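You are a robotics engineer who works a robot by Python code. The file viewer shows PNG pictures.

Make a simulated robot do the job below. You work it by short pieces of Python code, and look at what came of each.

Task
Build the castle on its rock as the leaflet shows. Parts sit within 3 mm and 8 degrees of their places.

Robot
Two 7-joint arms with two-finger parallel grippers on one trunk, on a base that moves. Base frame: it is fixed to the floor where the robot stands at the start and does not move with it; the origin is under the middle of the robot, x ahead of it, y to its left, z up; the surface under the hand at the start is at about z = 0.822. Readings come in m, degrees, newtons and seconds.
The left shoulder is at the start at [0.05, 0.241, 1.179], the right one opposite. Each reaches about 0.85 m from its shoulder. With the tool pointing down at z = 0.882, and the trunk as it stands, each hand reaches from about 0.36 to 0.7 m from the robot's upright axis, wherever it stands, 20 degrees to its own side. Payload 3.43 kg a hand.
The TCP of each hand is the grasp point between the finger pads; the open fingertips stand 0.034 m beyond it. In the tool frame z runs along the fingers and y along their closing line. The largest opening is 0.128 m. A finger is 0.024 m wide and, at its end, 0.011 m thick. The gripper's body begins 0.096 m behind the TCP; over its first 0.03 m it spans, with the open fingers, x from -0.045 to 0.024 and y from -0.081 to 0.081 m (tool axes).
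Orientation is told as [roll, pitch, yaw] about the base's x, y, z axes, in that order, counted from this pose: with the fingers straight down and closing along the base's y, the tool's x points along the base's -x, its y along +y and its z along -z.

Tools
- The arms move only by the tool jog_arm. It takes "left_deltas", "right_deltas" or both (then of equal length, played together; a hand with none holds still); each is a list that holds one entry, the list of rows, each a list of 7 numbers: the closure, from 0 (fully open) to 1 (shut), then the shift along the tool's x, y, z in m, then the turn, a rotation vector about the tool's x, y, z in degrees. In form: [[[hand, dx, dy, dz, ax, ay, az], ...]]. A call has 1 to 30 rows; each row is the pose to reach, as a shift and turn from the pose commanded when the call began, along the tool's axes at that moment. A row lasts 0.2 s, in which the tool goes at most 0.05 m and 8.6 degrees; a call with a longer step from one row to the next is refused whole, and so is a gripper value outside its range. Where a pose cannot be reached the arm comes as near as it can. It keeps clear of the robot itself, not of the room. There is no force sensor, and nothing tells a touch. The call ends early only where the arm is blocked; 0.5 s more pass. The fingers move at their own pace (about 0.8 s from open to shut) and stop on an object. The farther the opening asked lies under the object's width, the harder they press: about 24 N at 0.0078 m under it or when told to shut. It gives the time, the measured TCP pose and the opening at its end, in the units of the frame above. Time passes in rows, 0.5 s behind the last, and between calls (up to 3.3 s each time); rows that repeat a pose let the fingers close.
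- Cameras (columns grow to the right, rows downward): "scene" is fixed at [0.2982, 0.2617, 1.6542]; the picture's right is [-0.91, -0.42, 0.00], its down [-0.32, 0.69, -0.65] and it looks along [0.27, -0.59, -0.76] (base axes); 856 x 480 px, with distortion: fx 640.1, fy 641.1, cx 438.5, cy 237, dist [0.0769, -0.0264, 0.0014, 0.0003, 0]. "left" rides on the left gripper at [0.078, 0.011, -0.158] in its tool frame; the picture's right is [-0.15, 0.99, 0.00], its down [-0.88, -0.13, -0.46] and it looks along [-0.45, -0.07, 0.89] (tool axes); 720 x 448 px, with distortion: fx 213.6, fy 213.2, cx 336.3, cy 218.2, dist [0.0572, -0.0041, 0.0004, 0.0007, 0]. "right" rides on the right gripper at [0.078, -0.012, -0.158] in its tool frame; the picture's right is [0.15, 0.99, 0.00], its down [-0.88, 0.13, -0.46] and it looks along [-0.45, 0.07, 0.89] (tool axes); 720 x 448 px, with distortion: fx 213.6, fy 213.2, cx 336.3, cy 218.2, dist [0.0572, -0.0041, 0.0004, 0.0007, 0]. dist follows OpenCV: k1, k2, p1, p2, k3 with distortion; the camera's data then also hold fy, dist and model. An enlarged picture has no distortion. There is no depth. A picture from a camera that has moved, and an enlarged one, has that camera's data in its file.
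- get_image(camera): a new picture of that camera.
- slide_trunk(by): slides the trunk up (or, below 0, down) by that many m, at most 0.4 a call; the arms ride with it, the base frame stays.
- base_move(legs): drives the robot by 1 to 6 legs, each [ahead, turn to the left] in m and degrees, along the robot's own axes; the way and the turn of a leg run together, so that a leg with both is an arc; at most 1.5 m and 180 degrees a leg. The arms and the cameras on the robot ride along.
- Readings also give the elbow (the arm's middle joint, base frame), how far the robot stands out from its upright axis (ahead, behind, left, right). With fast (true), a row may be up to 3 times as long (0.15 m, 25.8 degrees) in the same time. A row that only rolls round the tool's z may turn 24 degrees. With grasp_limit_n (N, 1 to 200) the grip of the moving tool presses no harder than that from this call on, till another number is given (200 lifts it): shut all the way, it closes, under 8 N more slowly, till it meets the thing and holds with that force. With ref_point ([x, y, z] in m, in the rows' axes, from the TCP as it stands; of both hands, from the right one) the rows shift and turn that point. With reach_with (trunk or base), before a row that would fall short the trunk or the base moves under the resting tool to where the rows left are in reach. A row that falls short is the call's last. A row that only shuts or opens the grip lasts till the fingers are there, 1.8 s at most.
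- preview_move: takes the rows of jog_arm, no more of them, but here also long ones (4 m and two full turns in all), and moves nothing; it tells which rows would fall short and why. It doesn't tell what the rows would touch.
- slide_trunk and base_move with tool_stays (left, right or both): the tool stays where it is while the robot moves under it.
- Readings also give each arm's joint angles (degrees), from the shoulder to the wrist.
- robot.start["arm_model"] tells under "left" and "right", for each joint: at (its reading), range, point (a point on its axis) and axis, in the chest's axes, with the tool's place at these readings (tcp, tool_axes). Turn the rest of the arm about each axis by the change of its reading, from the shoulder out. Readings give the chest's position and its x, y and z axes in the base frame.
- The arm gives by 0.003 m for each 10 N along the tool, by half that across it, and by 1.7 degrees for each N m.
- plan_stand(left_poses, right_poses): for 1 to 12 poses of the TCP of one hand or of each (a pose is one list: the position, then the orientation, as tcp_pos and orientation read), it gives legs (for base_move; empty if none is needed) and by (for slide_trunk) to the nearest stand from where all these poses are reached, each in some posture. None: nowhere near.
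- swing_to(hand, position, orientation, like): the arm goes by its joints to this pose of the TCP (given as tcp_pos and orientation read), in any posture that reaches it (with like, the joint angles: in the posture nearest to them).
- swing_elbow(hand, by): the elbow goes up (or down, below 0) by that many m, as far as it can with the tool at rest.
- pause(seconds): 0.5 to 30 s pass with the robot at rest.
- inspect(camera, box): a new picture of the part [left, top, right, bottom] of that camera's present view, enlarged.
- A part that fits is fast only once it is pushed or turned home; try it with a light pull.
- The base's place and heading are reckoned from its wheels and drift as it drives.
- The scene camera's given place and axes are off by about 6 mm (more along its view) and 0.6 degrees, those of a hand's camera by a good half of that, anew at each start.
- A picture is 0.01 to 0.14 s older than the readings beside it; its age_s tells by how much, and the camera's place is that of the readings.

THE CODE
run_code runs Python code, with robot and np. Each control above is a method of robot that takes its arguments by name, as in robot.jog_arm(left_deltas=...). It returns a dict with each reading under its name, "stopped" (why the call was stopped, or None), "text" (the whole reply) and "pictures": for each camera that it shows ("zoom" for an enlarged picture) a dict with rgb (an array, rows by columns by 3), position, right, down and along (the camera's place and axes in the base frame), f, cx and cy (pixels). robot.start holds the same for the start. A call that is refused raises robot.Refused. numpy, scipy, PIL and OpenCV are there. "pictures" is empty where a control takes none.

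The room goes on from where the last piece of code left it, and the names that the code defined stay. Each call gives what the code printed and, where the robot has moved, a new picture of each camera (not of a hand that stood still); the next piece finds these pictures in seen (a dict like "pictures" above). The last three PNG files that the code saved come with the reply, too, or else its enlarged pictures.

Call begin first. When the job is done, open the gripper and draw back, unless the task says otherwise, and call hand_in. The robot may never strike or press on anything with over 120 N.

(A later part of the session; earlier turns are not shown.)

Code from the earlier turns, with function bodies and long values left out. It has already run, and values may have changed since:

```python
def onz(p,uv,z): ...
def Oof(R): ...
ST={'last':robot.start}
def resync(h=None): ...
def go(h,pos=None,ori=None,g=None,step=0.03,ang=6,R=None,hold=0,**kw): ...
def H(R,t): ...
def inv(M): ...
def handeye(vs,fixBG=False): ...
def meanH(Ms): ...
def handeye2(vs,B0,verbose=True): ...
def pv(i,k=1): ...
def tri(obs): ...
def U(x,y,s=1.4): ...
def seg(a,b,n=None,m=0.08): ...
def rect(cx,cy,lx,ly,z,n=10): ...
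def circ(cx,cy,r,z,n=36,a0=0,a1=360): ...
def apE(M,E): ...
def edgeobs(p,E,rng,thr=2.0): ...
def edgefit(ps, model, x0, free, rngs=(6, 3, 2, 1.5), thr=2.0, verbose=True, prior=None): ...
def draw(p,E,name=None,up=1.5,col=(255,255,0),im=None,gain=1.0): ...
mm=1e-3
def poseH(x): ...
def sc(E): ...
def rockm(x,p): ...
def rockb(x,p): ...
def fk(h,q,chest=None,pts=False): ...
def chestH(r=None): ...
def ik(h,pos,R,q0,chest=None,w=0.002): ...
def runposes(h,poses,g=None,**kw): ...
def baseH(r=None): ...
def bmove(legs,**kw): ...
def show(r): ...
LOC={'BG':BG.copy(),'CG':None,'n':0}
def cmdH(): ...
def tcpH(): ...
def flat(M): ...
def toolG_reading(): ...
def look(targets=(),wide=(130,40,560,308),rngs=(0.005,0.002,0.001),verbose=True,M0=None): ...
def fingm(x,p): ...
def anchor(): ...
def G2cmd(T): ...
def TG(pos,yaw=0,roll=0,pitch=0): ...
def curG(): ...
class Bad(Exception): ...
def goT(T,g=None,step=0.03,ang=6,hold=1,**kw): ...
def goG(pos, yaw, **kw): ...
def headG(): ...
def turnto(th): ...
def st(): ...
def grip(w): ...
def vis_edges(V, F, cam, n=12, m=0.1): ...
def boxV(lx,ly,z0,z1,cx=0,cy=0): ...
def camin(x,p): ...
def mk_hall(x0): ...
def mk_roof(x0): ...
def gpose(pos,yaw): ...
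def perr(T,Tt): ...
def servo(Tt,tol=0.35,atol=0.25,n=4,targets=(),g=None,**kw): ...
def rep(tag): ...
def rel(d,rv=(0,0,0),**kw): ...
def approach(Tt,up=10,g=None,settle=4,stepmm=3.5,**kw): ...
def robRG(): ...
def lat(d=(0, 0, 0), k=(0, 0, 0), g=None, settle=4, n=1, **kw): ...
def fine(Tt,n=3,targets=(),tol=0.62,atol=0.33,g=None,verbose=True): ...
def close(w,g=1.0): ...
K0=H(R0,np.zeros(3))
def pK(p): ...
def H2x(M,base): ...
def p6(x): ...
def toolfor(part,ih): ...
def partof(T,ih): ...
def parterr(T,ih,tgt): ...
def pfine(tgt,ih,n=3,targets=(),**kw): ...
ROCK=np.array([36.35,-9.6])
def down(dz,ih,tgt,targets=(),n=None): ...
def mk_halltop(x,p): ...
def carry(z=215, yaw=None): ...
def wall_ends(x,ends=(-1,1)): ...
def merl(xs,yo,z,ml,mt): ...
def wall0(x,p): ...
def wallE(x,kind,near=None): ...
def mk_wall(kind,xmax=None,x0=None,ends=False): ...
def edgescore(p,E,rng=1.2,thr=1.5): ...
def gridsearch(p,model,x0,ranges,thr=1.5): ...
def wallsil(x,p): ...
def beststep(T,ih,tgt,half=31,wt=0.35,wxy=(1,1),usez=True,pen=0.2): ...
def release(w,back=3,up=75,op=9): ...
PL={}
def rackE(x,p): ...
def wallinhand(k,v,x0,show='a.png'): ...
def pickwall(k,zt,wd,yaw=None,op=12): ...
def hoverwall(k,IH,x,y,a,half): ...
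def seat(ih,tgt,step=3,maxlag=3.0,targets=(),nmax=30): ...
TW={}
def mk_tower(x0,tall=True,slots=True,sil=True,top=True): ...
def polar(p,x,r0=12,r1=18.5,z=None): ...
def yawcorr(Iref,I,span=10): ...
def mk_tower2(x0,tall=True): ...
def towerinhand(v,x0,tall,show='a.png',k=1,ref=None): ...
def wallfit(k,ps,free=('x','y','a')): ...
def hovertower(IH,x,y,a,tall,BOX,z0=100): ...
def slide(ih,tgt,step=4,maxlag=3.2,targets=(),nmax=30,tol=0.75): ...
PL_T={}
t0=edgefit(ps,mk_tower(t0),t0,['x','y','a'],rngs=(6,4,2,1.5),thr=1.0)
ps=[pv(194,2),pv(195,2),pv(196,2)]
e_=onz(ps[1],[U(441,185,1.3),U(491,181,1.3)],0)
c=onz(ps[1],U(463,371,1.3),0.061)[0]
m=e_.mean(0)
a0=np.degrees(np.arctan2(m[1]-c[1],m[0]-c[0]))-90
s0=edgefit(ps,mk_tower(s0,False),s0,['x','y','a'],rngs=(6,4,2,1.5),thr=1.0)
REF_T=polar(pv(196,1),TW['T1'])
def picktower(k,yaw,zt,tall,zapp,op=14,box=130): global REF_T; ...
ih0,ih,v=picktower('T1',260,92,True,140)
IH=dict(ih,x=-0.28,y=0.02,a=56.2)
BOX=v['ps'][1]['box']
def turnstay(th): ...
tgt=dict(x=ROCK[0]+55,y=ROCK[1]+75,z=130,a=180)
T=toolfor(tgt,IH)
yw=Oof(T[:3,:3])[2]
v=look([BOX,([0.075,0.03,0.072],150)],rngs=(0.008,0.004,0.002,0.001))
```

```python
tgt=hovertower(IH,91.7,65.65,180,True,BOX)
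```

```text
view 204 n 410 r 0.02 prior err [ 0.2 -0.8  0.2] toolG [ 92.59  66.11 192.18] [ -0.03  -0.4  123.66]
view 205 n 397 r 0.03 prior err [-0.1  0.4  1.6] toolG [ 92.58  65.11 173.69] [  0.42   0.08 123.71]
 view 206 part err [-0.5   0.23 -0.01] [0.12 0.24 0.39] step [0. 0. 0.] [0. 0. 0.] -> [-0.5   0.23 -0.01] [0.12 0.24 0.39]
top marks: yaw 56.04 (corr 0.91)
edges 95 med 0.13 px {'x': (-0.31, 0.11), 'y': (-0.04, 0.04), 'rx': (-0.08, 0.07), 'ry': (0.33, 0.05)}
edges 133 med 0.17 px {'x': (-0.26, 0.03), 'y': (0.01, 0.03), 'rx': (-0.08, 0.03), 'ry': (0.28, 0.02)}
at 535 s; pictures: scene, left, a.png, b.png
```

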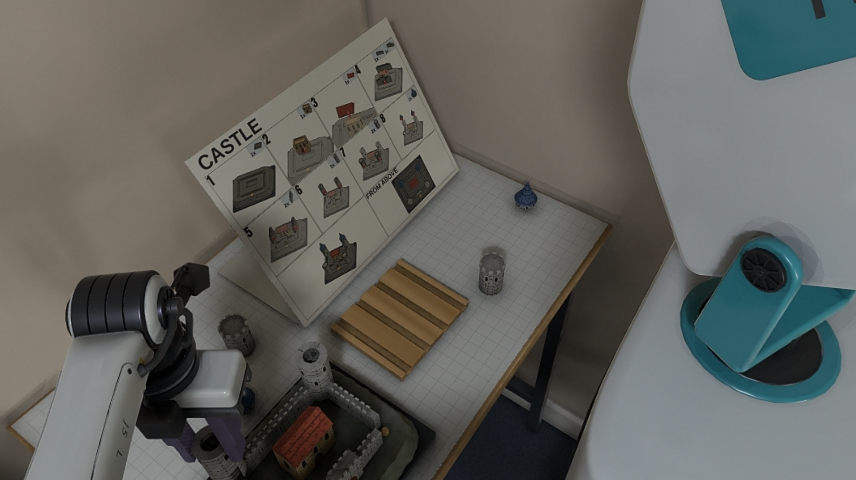

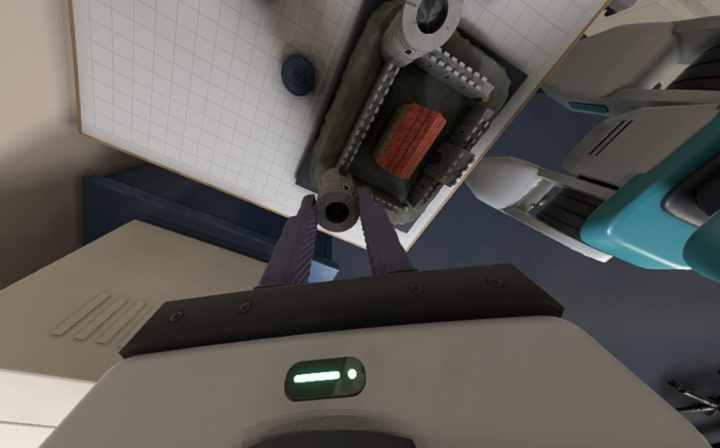

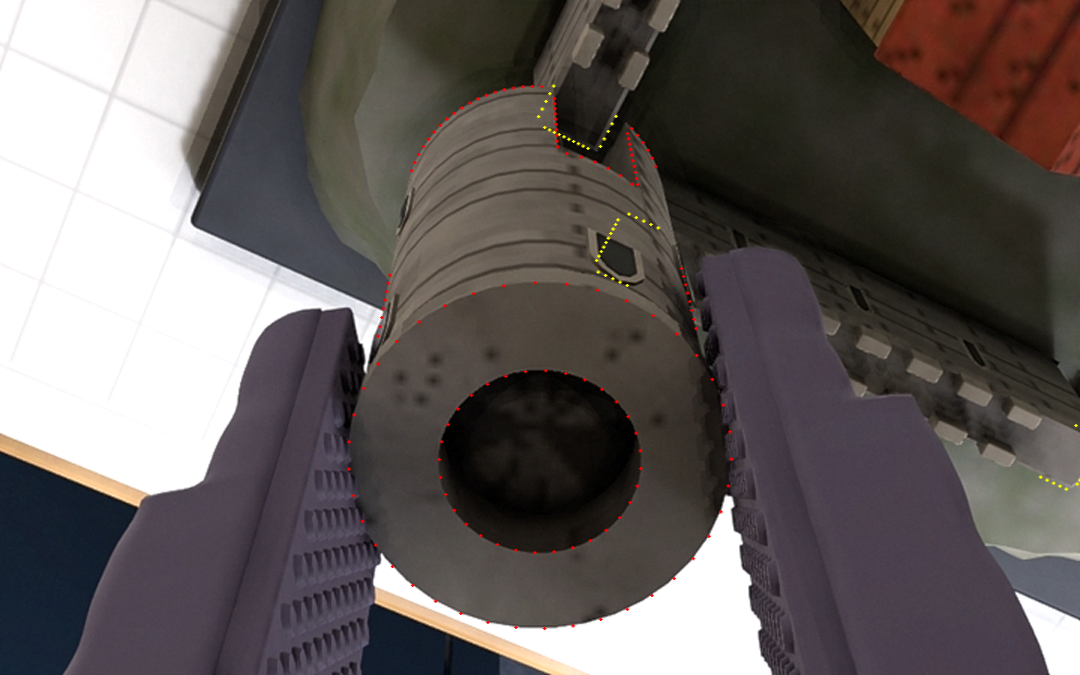

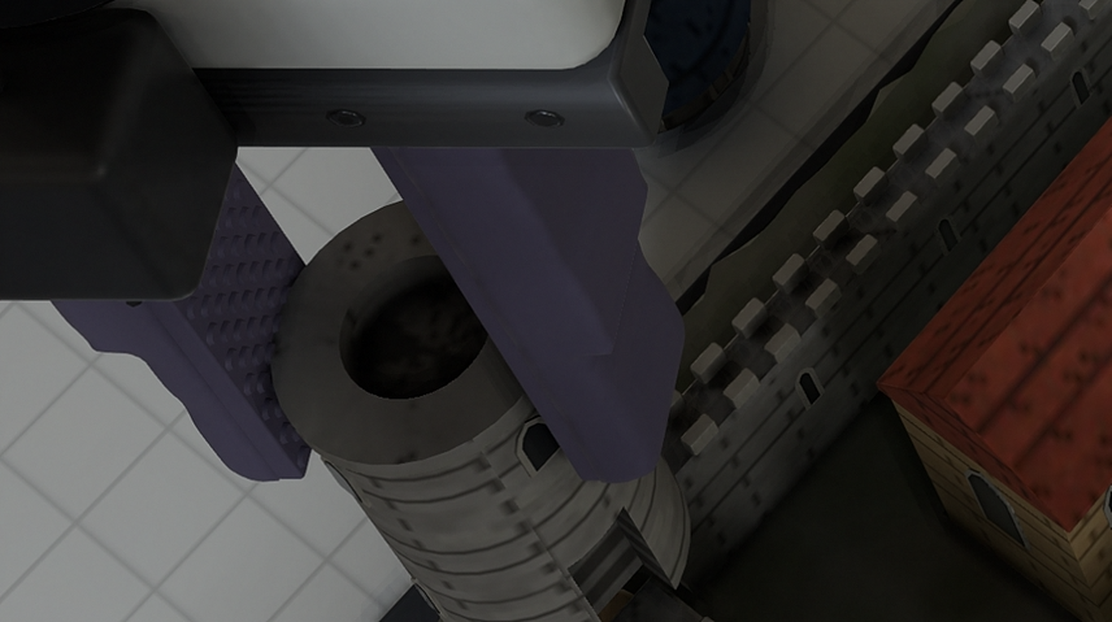

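```python
v=down(4,IH,tgt)
v=down(3,IH,tgt,[BOX])
x=towerinhand(v,IH,True,'a.png')
```

```text
view 207 moved 3.63 of 4 part err [-0.82 -0.18 30.86] [0.18 0.26 0.39] w 0.0384
 view 208 moved 3.23 of 3 part err [-1.19  0.72 27.64] [0.11 0.22 0.39] w 0.0384
top marks: yaw 56.06 (corr 0.91)
edges 95 med 0.12 px {'x': (-0.31, 0.11), 'y': (-0.02, 0.03), 'rx': (-0.07, 0.06), 'ry': (0.32, 0.05)}
edges 133 med 0.16 px {'x': (-0.28, 0.03), 'y': (0.01, 0.03), 'rx': (-0.08, 0.03), 'ry': (0.28, 0.02)}
at 538 s; pictures: scene, left, a.png
```

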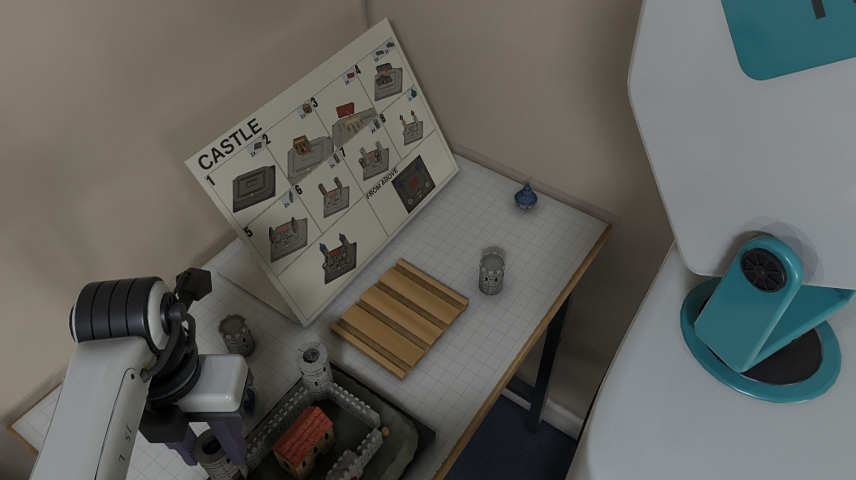

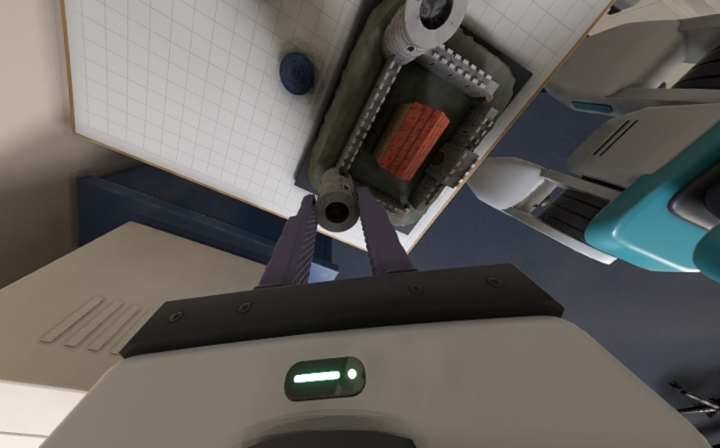

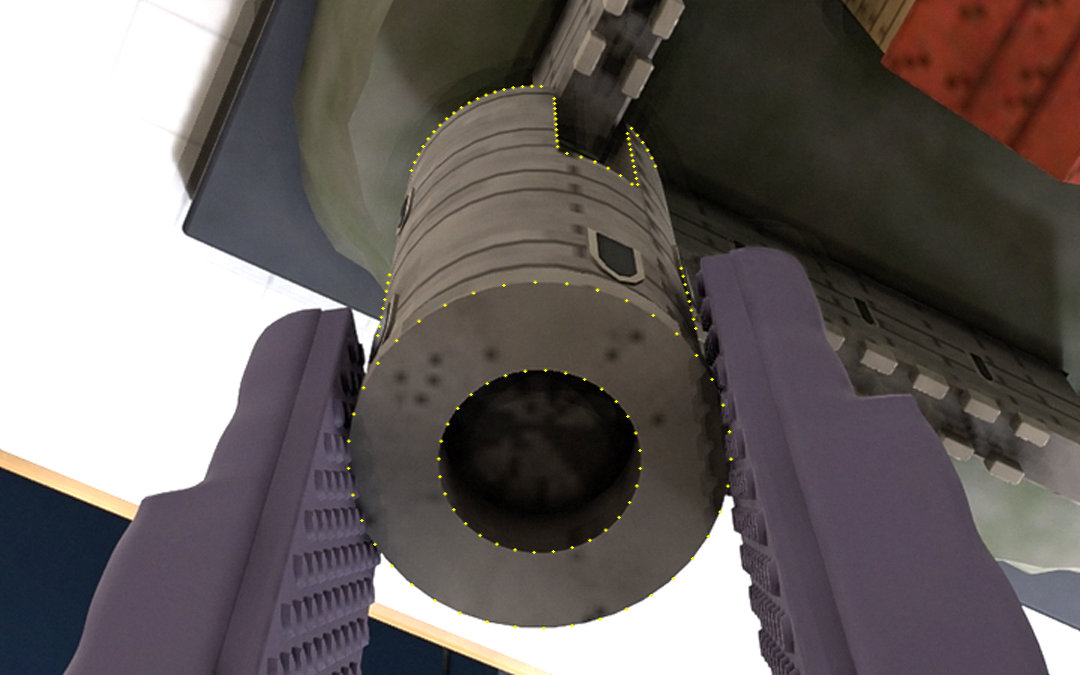

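```python
tgt.update(x=ROCK[0]+55,y=ROCK[1]+75)
v,lag,e=slide(IH,tgt,targets=[BOX],tol=0.65)
x=towerinhand(v,IH,True,'a.png')
```

```text
view 209 d [ 1. -1.] moved 4.30 of 4 err [ 0.36 -0.57 23.34] [0.21 0.26 0.38] w 0.0384
 view 210 d [0. 0.] moved 4.30 of 4 err [ 0.59 -0.65 19.04] [0.18 0.26 0.38] w 0.0384
 view 211 d [0. 1.] moved 2.81 of 4 err [ 0.75  0.79 16.23] [0.17 0.27 0.39] w 0.0384
 view 212 d [-1. -1.] moved 4.41 of 4 err [ 0.07 -0.88 11.82] [0.2  0.26 0.38] w 0.0384
 view 213 d [0. 1.] moved 4.23 of 3 err [-1.4  -0.44  7.59] [0.16 0.26 0.38] w 0.0384
 view 214 d [1. 0.] moved 2.26 of 3 err [0.47 0.18 5.33] [0.16 0.26 0.39] w 0.0384
 view 215 d [0. 0.] moved 3.23 of 3 err [0.61 0.22 2.09] [0.16 0.26 0.38] w 0.0384
 view 216 d [0. 0.] moved 1.66 of 3 err [-0.06 -0.46  0.44] [0.12 0.19 0.38] w 0.0384
 view 217 d [0. 0.] moved 0.11 of 2 err [-0.15 -0.35  0.33] [ 0.09 -0.01  0.37] w 0.0384
lag 3.4 z err 0.33
top marks: yaw 56.16 (corr 0.90)
edges 94 med 0.21 px {'x': (-0.08, 0.11), 'y': (0.49, 0.06), 'rx': (-0.01, 0.07), 'ry': (-0.06, 0.06)}
edges 127 med 0.24 px {'x': (-0.39, 0.04), 'y': (0.25, 0.07), 'rx': (0.08, 0.04), 'ry': (0.19, 0.05)}
at 552 s; pictures: scene, left, a.png
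```

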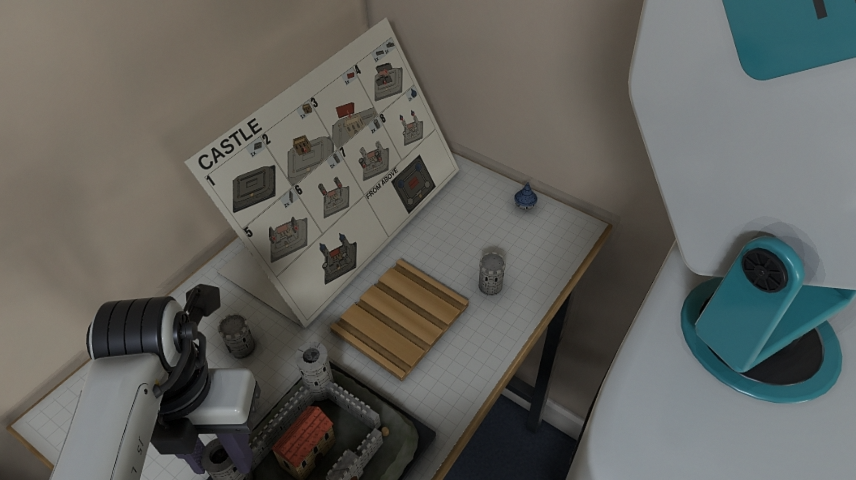

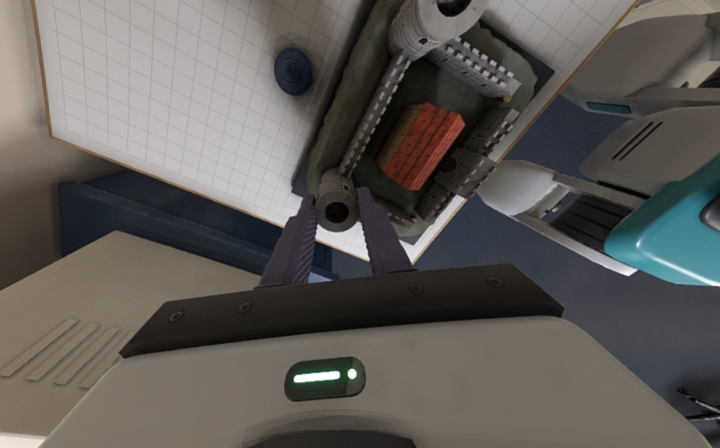

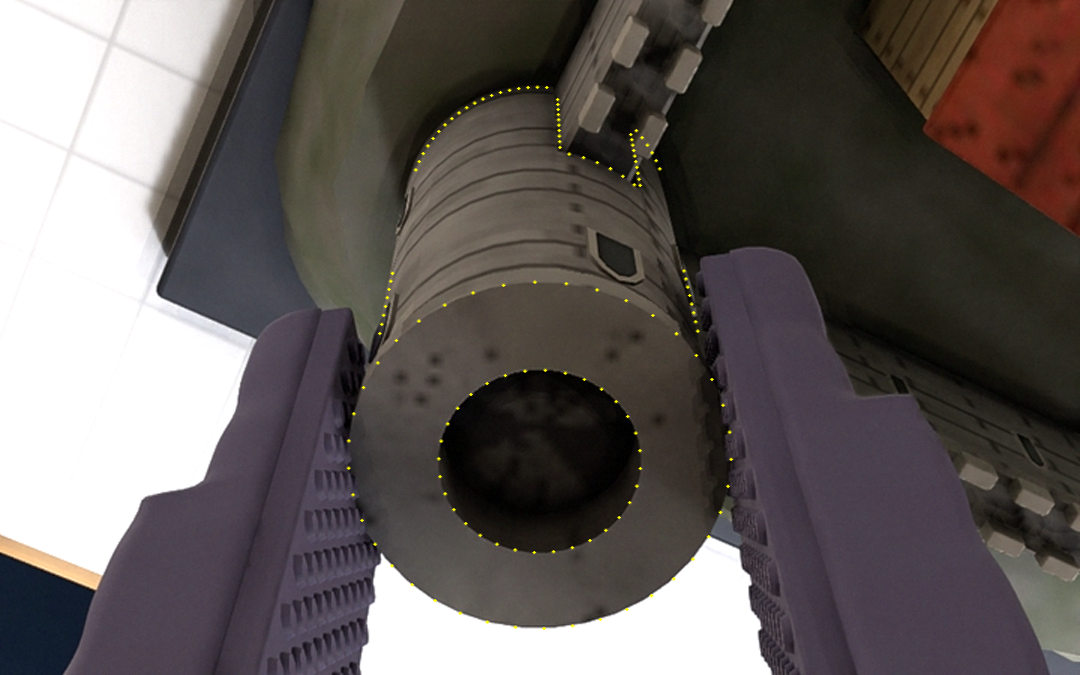

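```python
release(40,back=3,up=95,op=14)
v=look([([0.091,0.065,0.1],130)])
x=dict(TW['T1'],x=91.3,y=65.2,z=40,a=180)
PL_T['BL']=edgefit([pv(v['id'])],mk_tower(x,True,sil=False),x,['x','y','a','z'],rngs=(4,2,1.5),thr=1.0)
goG([150,0,230],200,step=0.02)
turnstay(-20)
goG([240,-50,190],268,hold=4); v=look(rngs=(0.008,0.004,0.002,0.001))
ih0,ih,v=picktower('S1',268,75,False,120)
```

```text
view 219 n 615 r 0.09 prior err [ 0.4  0.4 -0.1] toolG [ 89.52  65.31 228.83] [  0.31  -0.11 124.16]
edges 94 med 0.09 px {'x': (92.0, 0.04), 'y': (65.86, 0.07), 'a': (176.32, 0.23), 'z': (40.05, 0.24)}
None headG -19.8
toolG(read) [152.8   1.2 229.6] [   0.1    0.  -160. ] w 0.0536 q [117.3, 61.3, -106.5, 99.2, -76.0, 95.4, 76.5] elbG [-0.03  0.24  0.43]
view 220 n 610 r 0.03 prior err [-0.   2.5  0.2] toolG [237.58 -47.55 188.21] [ -0.02  -0.35 -91.9 ]
view 221 n 535 r 0.12 prior err [-1.4  1.  -0.3] toolG [251.4  -81.62 118.91] [  0.16   0.01 -91.94]
toolG(read) [252.1 -82.1 119.1] [  0.    0.1 -92. ] w 0.0536 q [101.4, 37.7, -111.4, 68.6, -76.4, 80.1, 135.9] elbG [0.04 0.12 0.4 ]
edges 101 med 0.42 px {'x': (249.8, 0.03), 'y': (-80.91, 0.03), 'a': (-5.67, 0.1)}
 fine 222 errG [-1.14  0.8   2.58] [ 0.07 -0.12  0.1 ]
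 fine 223 errG [-0.15  0.37 -1.46] [ 0.09 -0.11  0.09]
 fine 224 errG [-0.02  0.56  0.16] [ 0.07 -0.12  0.1 ]
width 0.0369
view 225 n 427 r 0.08 prior err [ 0.4 -0.5 -0.5] toolG [249.57 -80.45  75.11] [ -0.14   0.45 -91.92]
in hand [  1.03   0.52 -75.1   -0.44  -0.17  86.48]
edges 101 med 0.37 px {'x': (1.22, 0.16), 'y': (0.5, 0.08), 'rx': (-0.6, 0.17), 'ry': (-0.08, 0.08), 'a': (86.37, 0.12)}
edges 135 med 0.32 px {'x': (1.12, 0.03), 'y': (0.54, 0.03), 'rx': (-0.49, 0.05), 'ry': (-0.11, 0.04)}
view 226 n 498 r 0.08 prior err [-0.7 -0.4  0.7] toolG [249.47 -80.08 114.93] [ -0.14   0.43 -91.91]
edges 101 med 0.25 px {'x': (0.93, 0.11), 'y': (0.59, 0.07), 'rx': (-0.23, 0.11), 'ry': (-0.18, 0.07), 'a': (86.44, 0.11)}
edges 139 med 0.28 px {'x': (1.11, 0.03), 'y': (0.55, 0.03), 'rx': (-0.42, 0.05), 'ry': (-0.15, 0.04)}
at 585 s; pictures: scene, right, left, a.png
```

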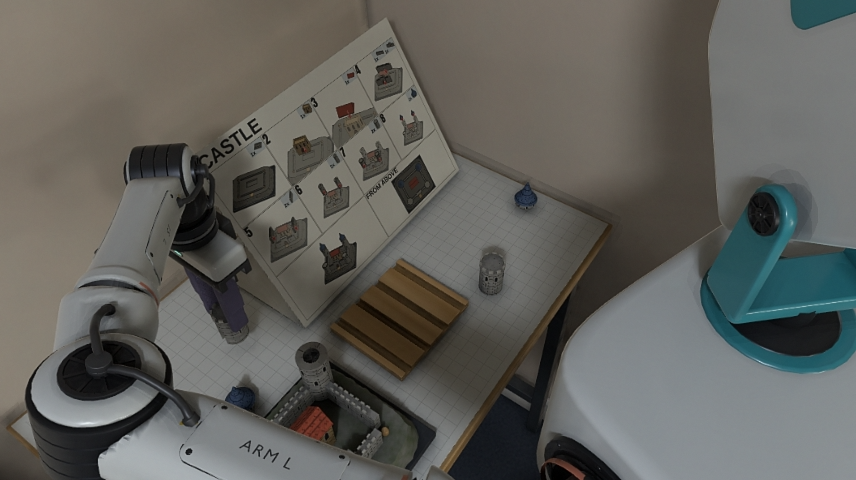

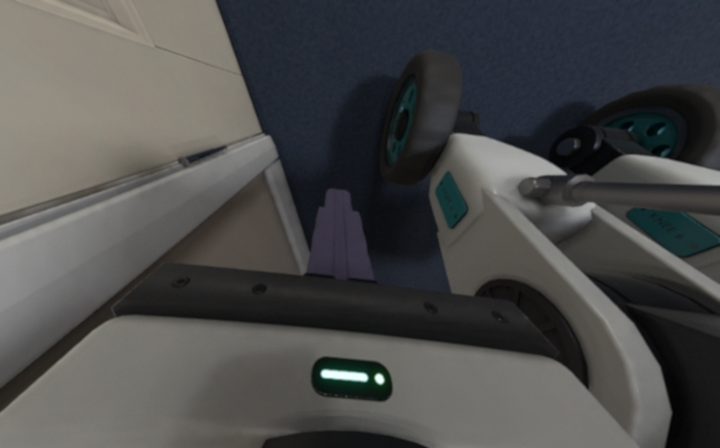

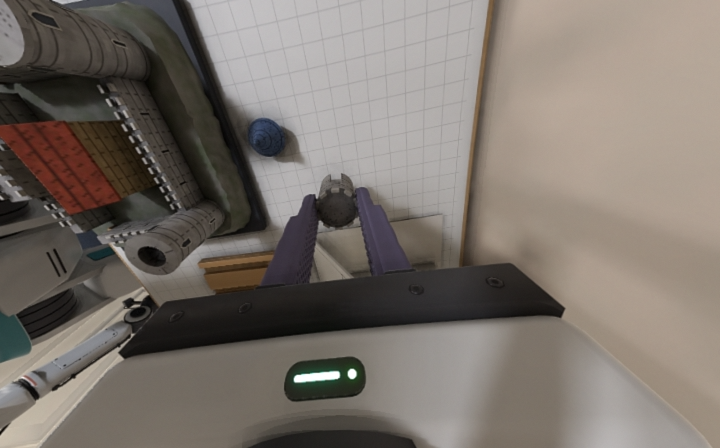

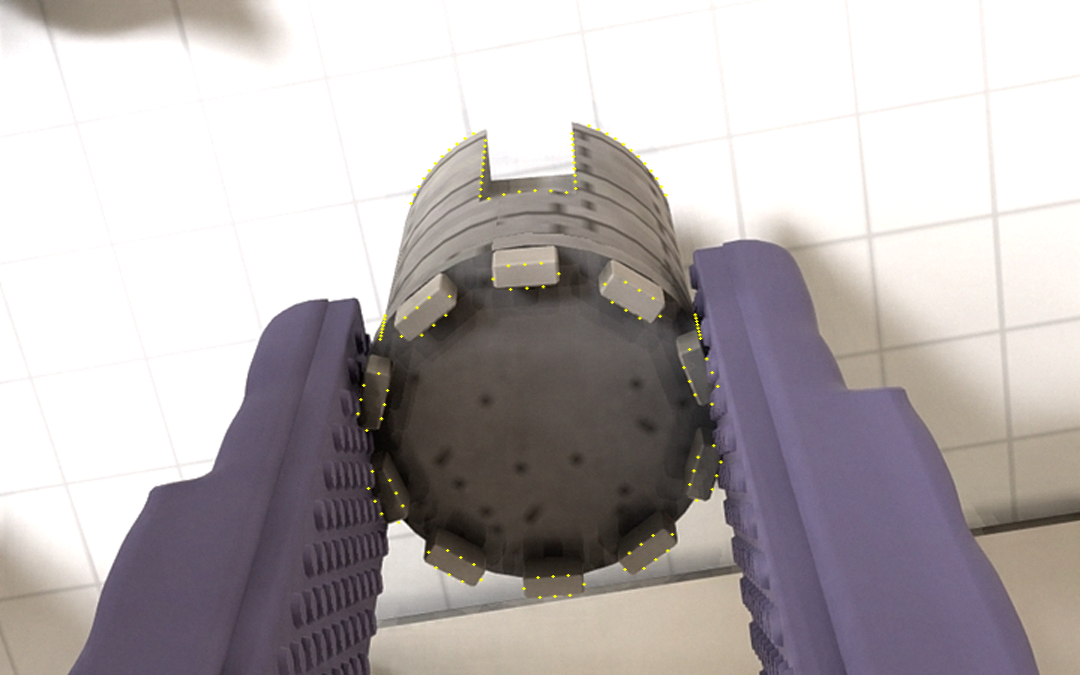

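```python
IH=dict(ih,x=1.08,y=0.55,rx=-0.42,ry=-0.15,a=86.44); BOX=v['ps'][1]['box']
goG([245,-70,225],268,step=0.02); goG([130,0,230],230,step=0.02)
turnstay(8)
tgt=dict(x=ROCK[0]-55,y=ROCK[1]+75,z=150,a=270)
T=toolfor(tgt,IH); yw=Oof(T[:3,:3])[2]%360; print(yw)
goG(T[:3,3]/mm,yw,step=0.02,hold=6); v=look(rngs=(0.008,0.004,0.002,0.001))
tgt['z']=120; goT(toolfor(tgt,IH),step=0.01,hold=6)
v=look([BOX,([0.0,0.04,0.072],170)]); st()
IH2=towerinhand(v,IH,False,None)
PL['G']=wallfit('G',[pv(v['id'],2)]); PL['A']=wallfit('A',[pv(v['id'],2)])
draw(pv(v['id'],2),np.vstack([mk_wall(k,ends=True)(PL[k],None) for k in 'GA']),'a.png',gain=1.8)
```

```text
None headG 7.9
toolG(read) [132.   -6.  230.3] [   0.2   -0.1 -130.2] w 0.0369 q [109.3, 17.0, -101.6, 70.2, -70.6, 90.9, 93.8] elbG [-0.09  0.19  0.45]
183.56008747437343
view 227 n 256 r 0.04 prior err [ 1.5 -1.9 -0.7] toolG [-14.72  62.87 226.18] [  -0.26   -0.06 -176.74]
view 228 n 323 r 0.07 prior err [-0.7 -1.7 -0.2] toolG [-17.57  66.51 194.88] [   0.26    0.24 -176.75]
toolG(read) [-17.2  67.3 195. ] [   0.2    0.4 -176.7] w 0.0369 q [109.7, 47.0, -99.4, 115.9, -75.9, 88.5, 63.7] elbG [-0.19  0.32  0.43]
edges 104 med 0.31 px {'x': (1.52, 0.16), 'y': (0.41, 0.1), 'rx': (-0.82, 0.15), 'ry': (-0.08, 0.1), 'a': (86.33, 0.15)}
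edges 131 med 0.31 px {'x': (1.07, 0.04), 'y': (0.52, 0.03), 'rx': (-0.42, 0.04), 'ry': (-0.16, 0.04)}
edges 120 med 0.11 px {'x': (-19.12, 0.02), 'y': (-9.41, 0.03), 'a': (89.86, 0.04)}
edges 76 med 0.15 px {'x': (35.66, 0.03), 'y': (65.28, 0.03), 'a': (0.06, 0.09)}
at 598 s; pictures: scene, right, left, a.png
```

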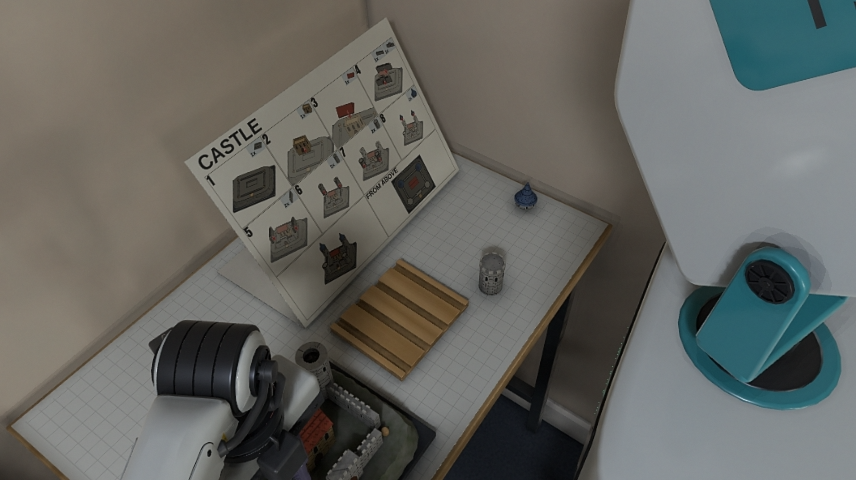

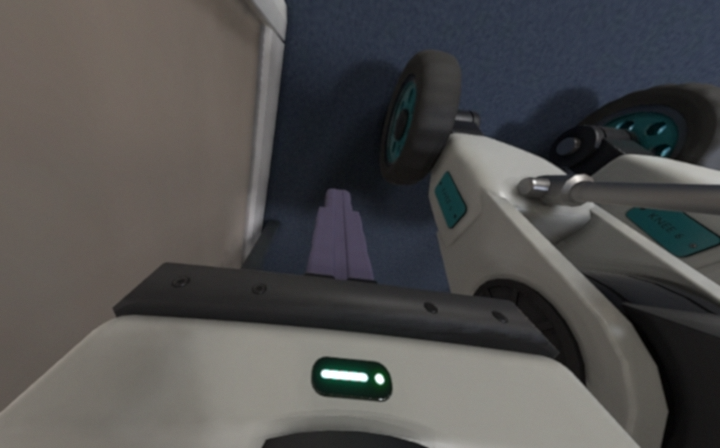

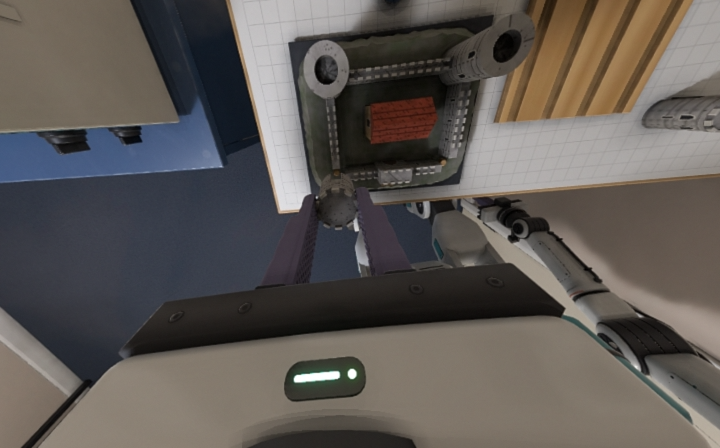

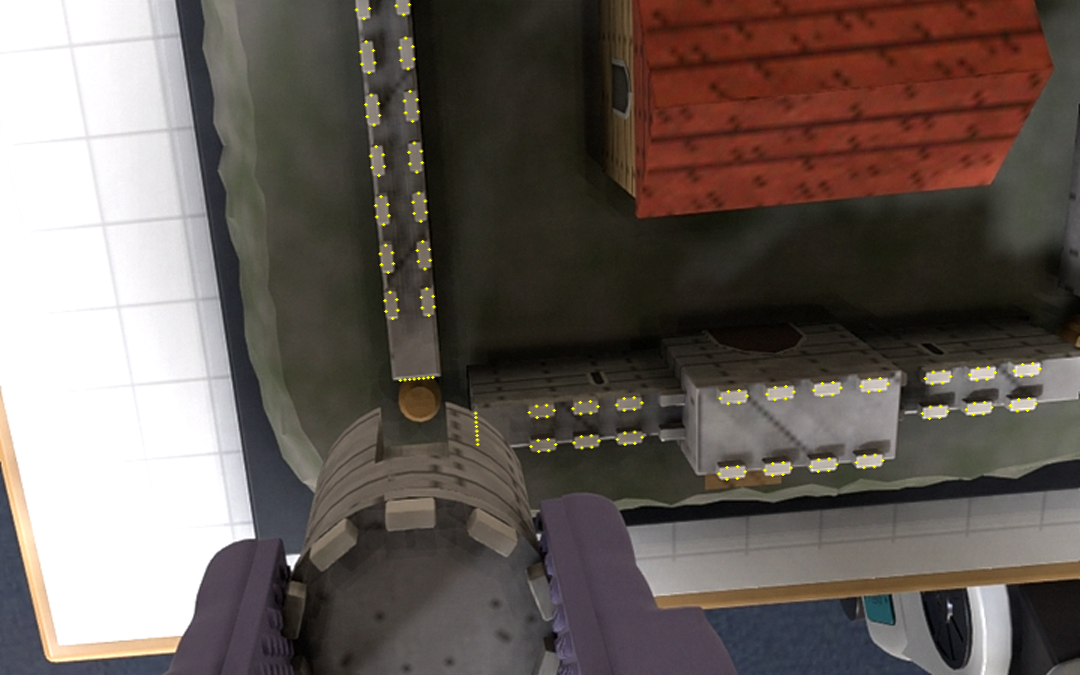

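```python
tgt=hovertower(IH,-19.05,65.4,270,False,BOX,z0=95)
```

```text
view 229 n 207 r 0.03 prior err [-0.5  0.4  0.4] toolG [-19.49  65.53 170.63] [  -0.12    0.61 -176.3 ]
view 230 n 192 r 0.03 prior err [ 0.7 -0.5  1.1] toolG [-18.57  66.41 156.04] [  -0.11    0.62 -176.3 ]
 view 231 part err [-0.76 -0.36 -0.65] [0.31 0.13 0.12] step [1. 0. 0.] [0. 0. 0.] -> [ 0.23 -0.23 -0.65] [0.31 0.13 0.12]
 view 232 part err [-0.68 -0.31  0.13] [0.31 0.13 0.13] step [1. 0. 0.] [0. 0. 0.] -> [ 0.31 -0.17  0.13] [0.31 0.13 0.13]
 view 233 part err [ 1.14  0.9  -0.41] [0.3  0.13 0.14] step [-1. -1.  0.] [0. 0. 0.] -> [ 0.28 -0.23 -0.41] [0.3  0.13 0.14]
 view 234 part err [-0.12  0.04 -0.78] [0.31 0.14 0.13] step [0. 0. 0.] [0. 0. 0.] -> [-0.12  0.04 -0.78] [0.31 0.14 0.13]
edges 106 med 0.30 px {'x': (1.49, 0.16), 'y': (0.39, 0.09), 'rx': (-0.78, 0.16), 'ry': (-0.06, 0.09), 'a': (86.24, 0.16)}
edges 137 med 0.34 px {'x': (1.05, 0.04), 'y': (0.51, 0.03), 'rx': (-0.36, 0.05), 'ry': (-0.15, 0.04)}
at 608 s; pictures: scene, left, a.png, b.png
```

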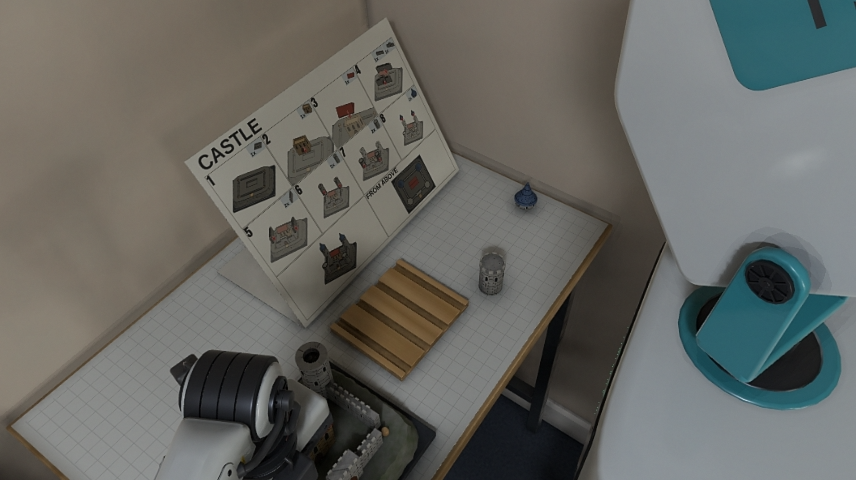

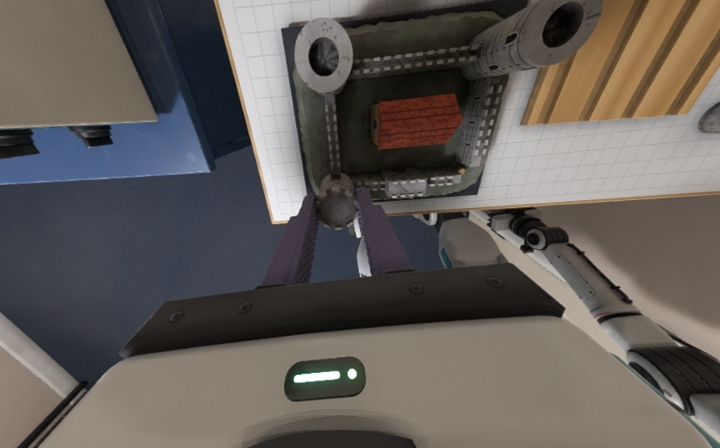

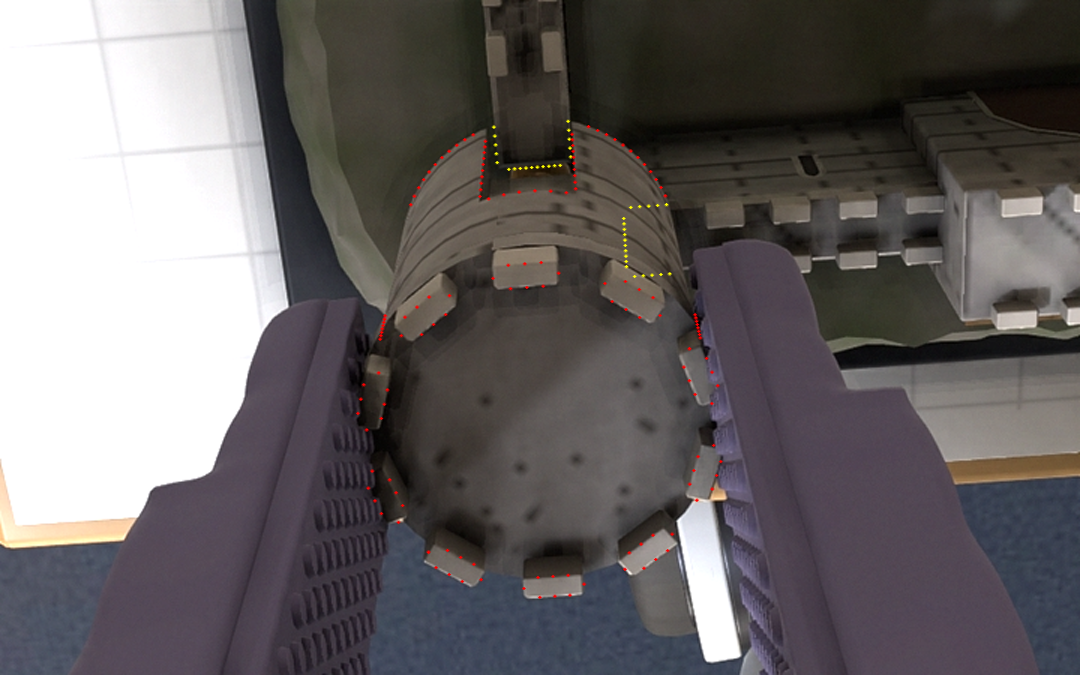

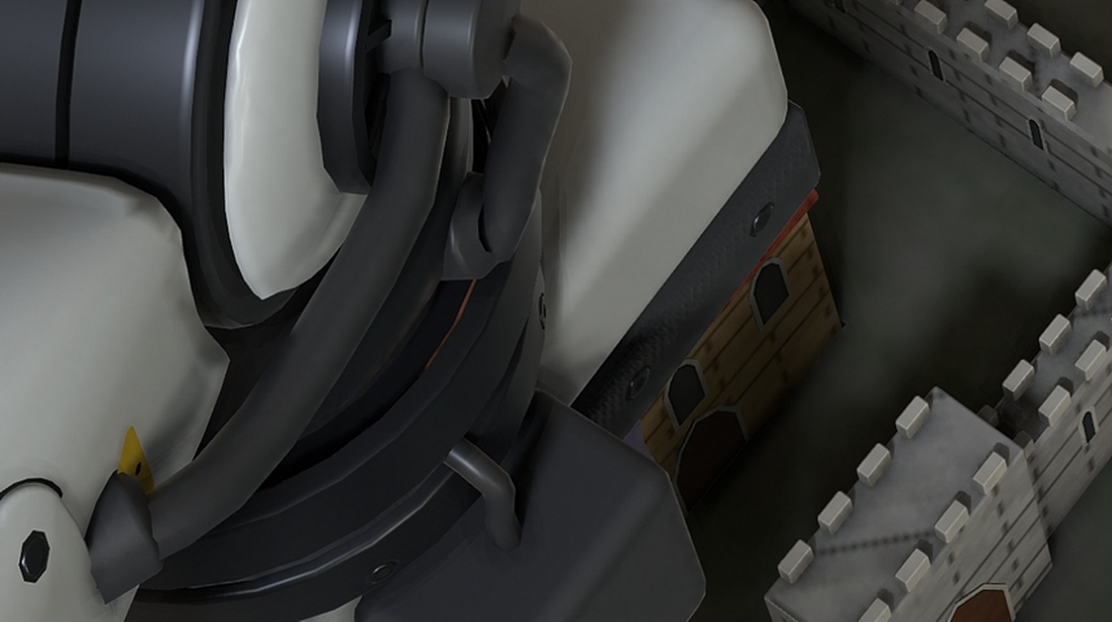

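```python
z0=LOC['T'][2,3]
v=down(3,IH,tgt)
v=down(3,IH,tgt,[BOX])
x=towerinhand(v,IH,False,None)
if (z0-v['T'][2,3])/mm>4.3 and abs(x['x']-IH['x'])<0.9 and abs(x['y']-IH['y'])<0.9:
    tgt.update(x=ROCK[0]-55,y=ROCK[1]+75)
    v,lag,e=slide(IH,tgt,targets=[BOX],tol=0.8)
x=towerinhand(v,IH,False,'a.png')
```

```text
view 235 moved 2.63 of 3 part err [-0.9  -0.81 31.09] [0.4  0.11 0.13] w 0.0369
 view 236 moved 3.48 of 3 part err [-0.25 -1.25 27.61] [0.35 0.12 0.12] w 0.0369
edges 103 med 0.32 px {'x': (1.3, 0.21), 'y': (0.43, 0.08), 'rx': (-0.62, 0.19), 'ry': (-0.09, 0.07), 'a': (86.21, 0.16)}
edges 136 med 0.29 px {'x': (1.04, 0.04), 'y': (0.5, 0.03), 'rx': (-0.39, 0.04), 'ry': (-0.15, 0.04)}
 view 237 d [1. 1.] moved 3.92 of 4 err [ 1.23 -0.03 23.69] [0.39 0.15 0.14] w 0.0369
 view 238 d [-1.  0.] moved 3.49 of 4 err [-0.6  -0.75 20.21] [0.39 0.09 0.13] w 0.0369
 view 239 d [0. 0.] moved 4.09 of 4 err [-0.42 -0.64 16.12] [0.4  0.1  0.14] w 0.0369
 view 240 d [0. 0.] moved 4.18 of 4 err [-0.71 -0.09 11.93] [0.4  0.11 0.13] w 0.0369
 view 241 d [0. 0.] moved 3.11 of 3 err [-0.21  0.36  8.82] [0.42 0.11 0.13] w 0.0369
 view 242 d [0. 0.] moved 3.13 of 3 err [-0.01  0.56  5.69] [0.4  0.11 0.13] w 0.0369
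 view 243 d [0. 0.] moved 3.26 of 3 err [0.17 0.56 2.43] [0.41 0.08 0.14] w 0.0369
 view 244 d [0. 0.] moved 2.23 of 3 err [0.15 0.42 0.2 ] [0.37 0.06 0.13] w 0.0369
 view 245 d [0. 0.] moved 0.00 of 2 err [0.16 0.4  0.2 ] [0.36 0.05 0.15] w 0.0369
lag 2.7 z err 0.20
edges 99 med 0.38 px {'x': (1.05, 0.13), 'y': (0.37, 0.08), 'rx': (-0.42, 0.13), 'ry': (-0.02, 0.09), 'a': (86.45, 0.14)}
edges 132 med 0.40 px {'x': (1.11, 0.04), 'y': (0.48, 0.04), 'rx': (-0.46, 0.04), 'ry': (-0.14, 0.04)}
at 624 s; pictures: scene, left, a.png
```

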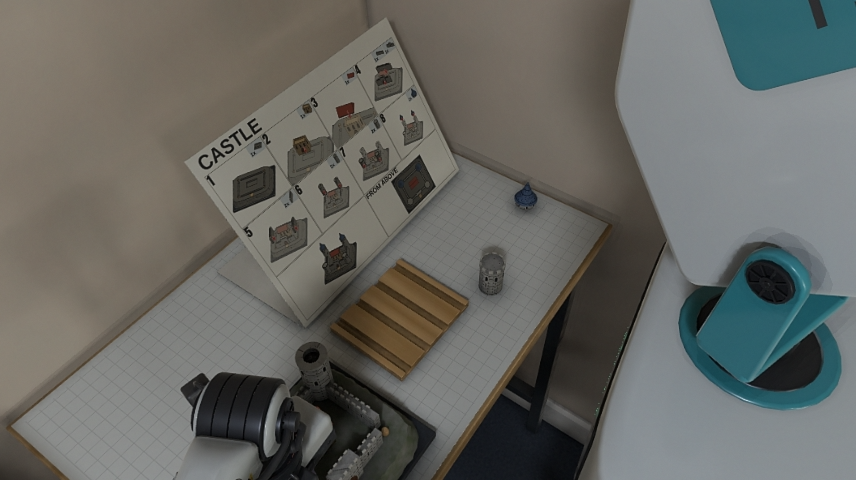

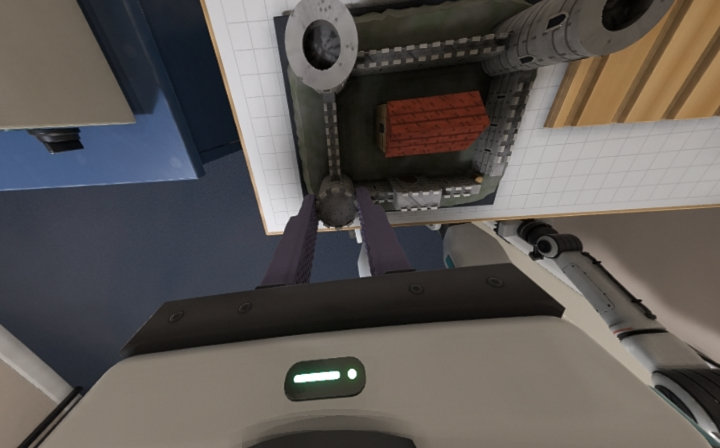

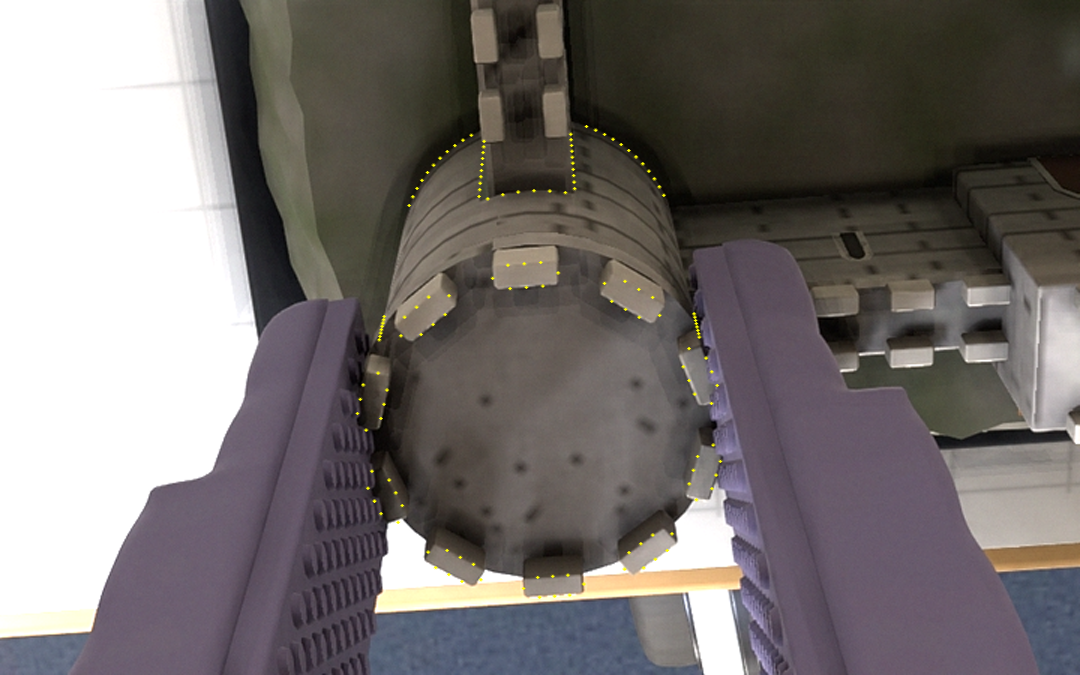

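```python
release(38,back=3,up=115,op=14)
v=look([([-0.0186,0.065,0.09],130)])
x=dict(TW['S1'],x=-18.5,y=65.8,z=40,a=270)
PL_T['FL']=edgefit([pv(v['id'])],mk_tower(x,False,sil=False,slots=False),x,['x','y','a','z'],rngs=(4,2,1.5),thr=1.0)
carry(235,yaw=120); turnto(-42)
goG([0,-385,190],96,g=grip(54),hold=4); v=look(rngs=(0.008,0.004,0.002,0.001))
ih0,ih,v=picktower('S2',96,75,False,120)
```

```text
view 247 n 325 r 0.09 prior err [ 0.1  0.5 -0.7] toolG [-17.69  64.98 231.7 ] [  -0.42    0.34 -176.31]
edges 77 med 0.21 px {'x': (-19.3, 0.1), 'y': (66.01, 0.03), 'a': (270.41, 0.16), 'z': (40.23, 0.37)}
base [0.1391, -0.0387, -52.9] stands out [0.499, 0.28, 0.464, 0.387] stopped None
headG -42.5 baseG [-0.3925 -0.1634] toolG [  20. -356.  235.] [ 0. -0. 70.]
view 248 n 595 r 0.06 prior err [ 1.9  0.8 -0. ] toolG [   1.79 -384.62  189.19] [ 0.08 -0.14 96.29]
view 249 n 553 r 0.14 prior err [ 1.2 -1.2  0.1] toolG [   5.86 -385.16  118.88] [-0.15  0.03 95.94]
toolG(read) [   5.2 -384.6  118.8] [-0.2  0.2 95.9] w 0.0539 q [97.1, 30.2, -99.7, 103.0, -85.5, 82.6, 30.2] elbG [ 0.11 -0.1   0.39]
edges 105 med 0.23 px {'x': (6.07, 0.02), 'y': (-384.91, 0.03), 'a': (-83.52, 0.09)}
 fine 250 errG [1.13 0.04 1.95] [-0.05 -0.13 -0.07]
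 fine 251 errG [-1.07 -0.26 -0.13] [-0.05 -0.12 -0.06]
 fine 252 errG [ 0.3  -0.48 -1.15] [-0.04 -0.12 -0.06]
 fine 253 errG [ 0.35 -0.4   0.35] [-0.07 -0.13 -0.06]
width 0.0367
view 254 n 450 r 0.06 prior err [0.6 0.3 1.1] toolG [   6.95 -385.26   75.28] [-0.1   0.1  95.92]
in hand [   0.56    0.75  -75.27   -0.1     0.1  -179.81]
edges 99 med 0.23 px {'x': (0.56, 0.11), 'y': (0.5, 0.06), 'rx': (-0.04, 0.07), 'ry': (-0.05, 0.12), 'a': (-179.56, 0.12)}
edges 138 med 0.29 px {'x': (0.69, 0.04), 'y': (0.43, 0.03), 'rx': (0.04, 0.04), 'ry': (0.09, 0.05)}
view 255 n 538 r 0.09 prior err [-0.3  0.7 -1.8] toolG [   6.71 -384.92  115.15] [-0.17  0.1  95.94]
edges 101 med 0.22 px {'x': (0.55, 0.12), 'y': (0.54, 0.07), 'rx': (-0.07, 0.07), 'ry': (-0.09, 0.12), 'a': (-179.42, 0.13)}
edges 131 med 0.28 px {'x': (0.68, 0.04), 'y': (0.47, 0.04), 'rx': (0.01, 0.04), 'ry': (0.03, 0.05)}
at 655 s; pictures: scene, right, left, a.png
```

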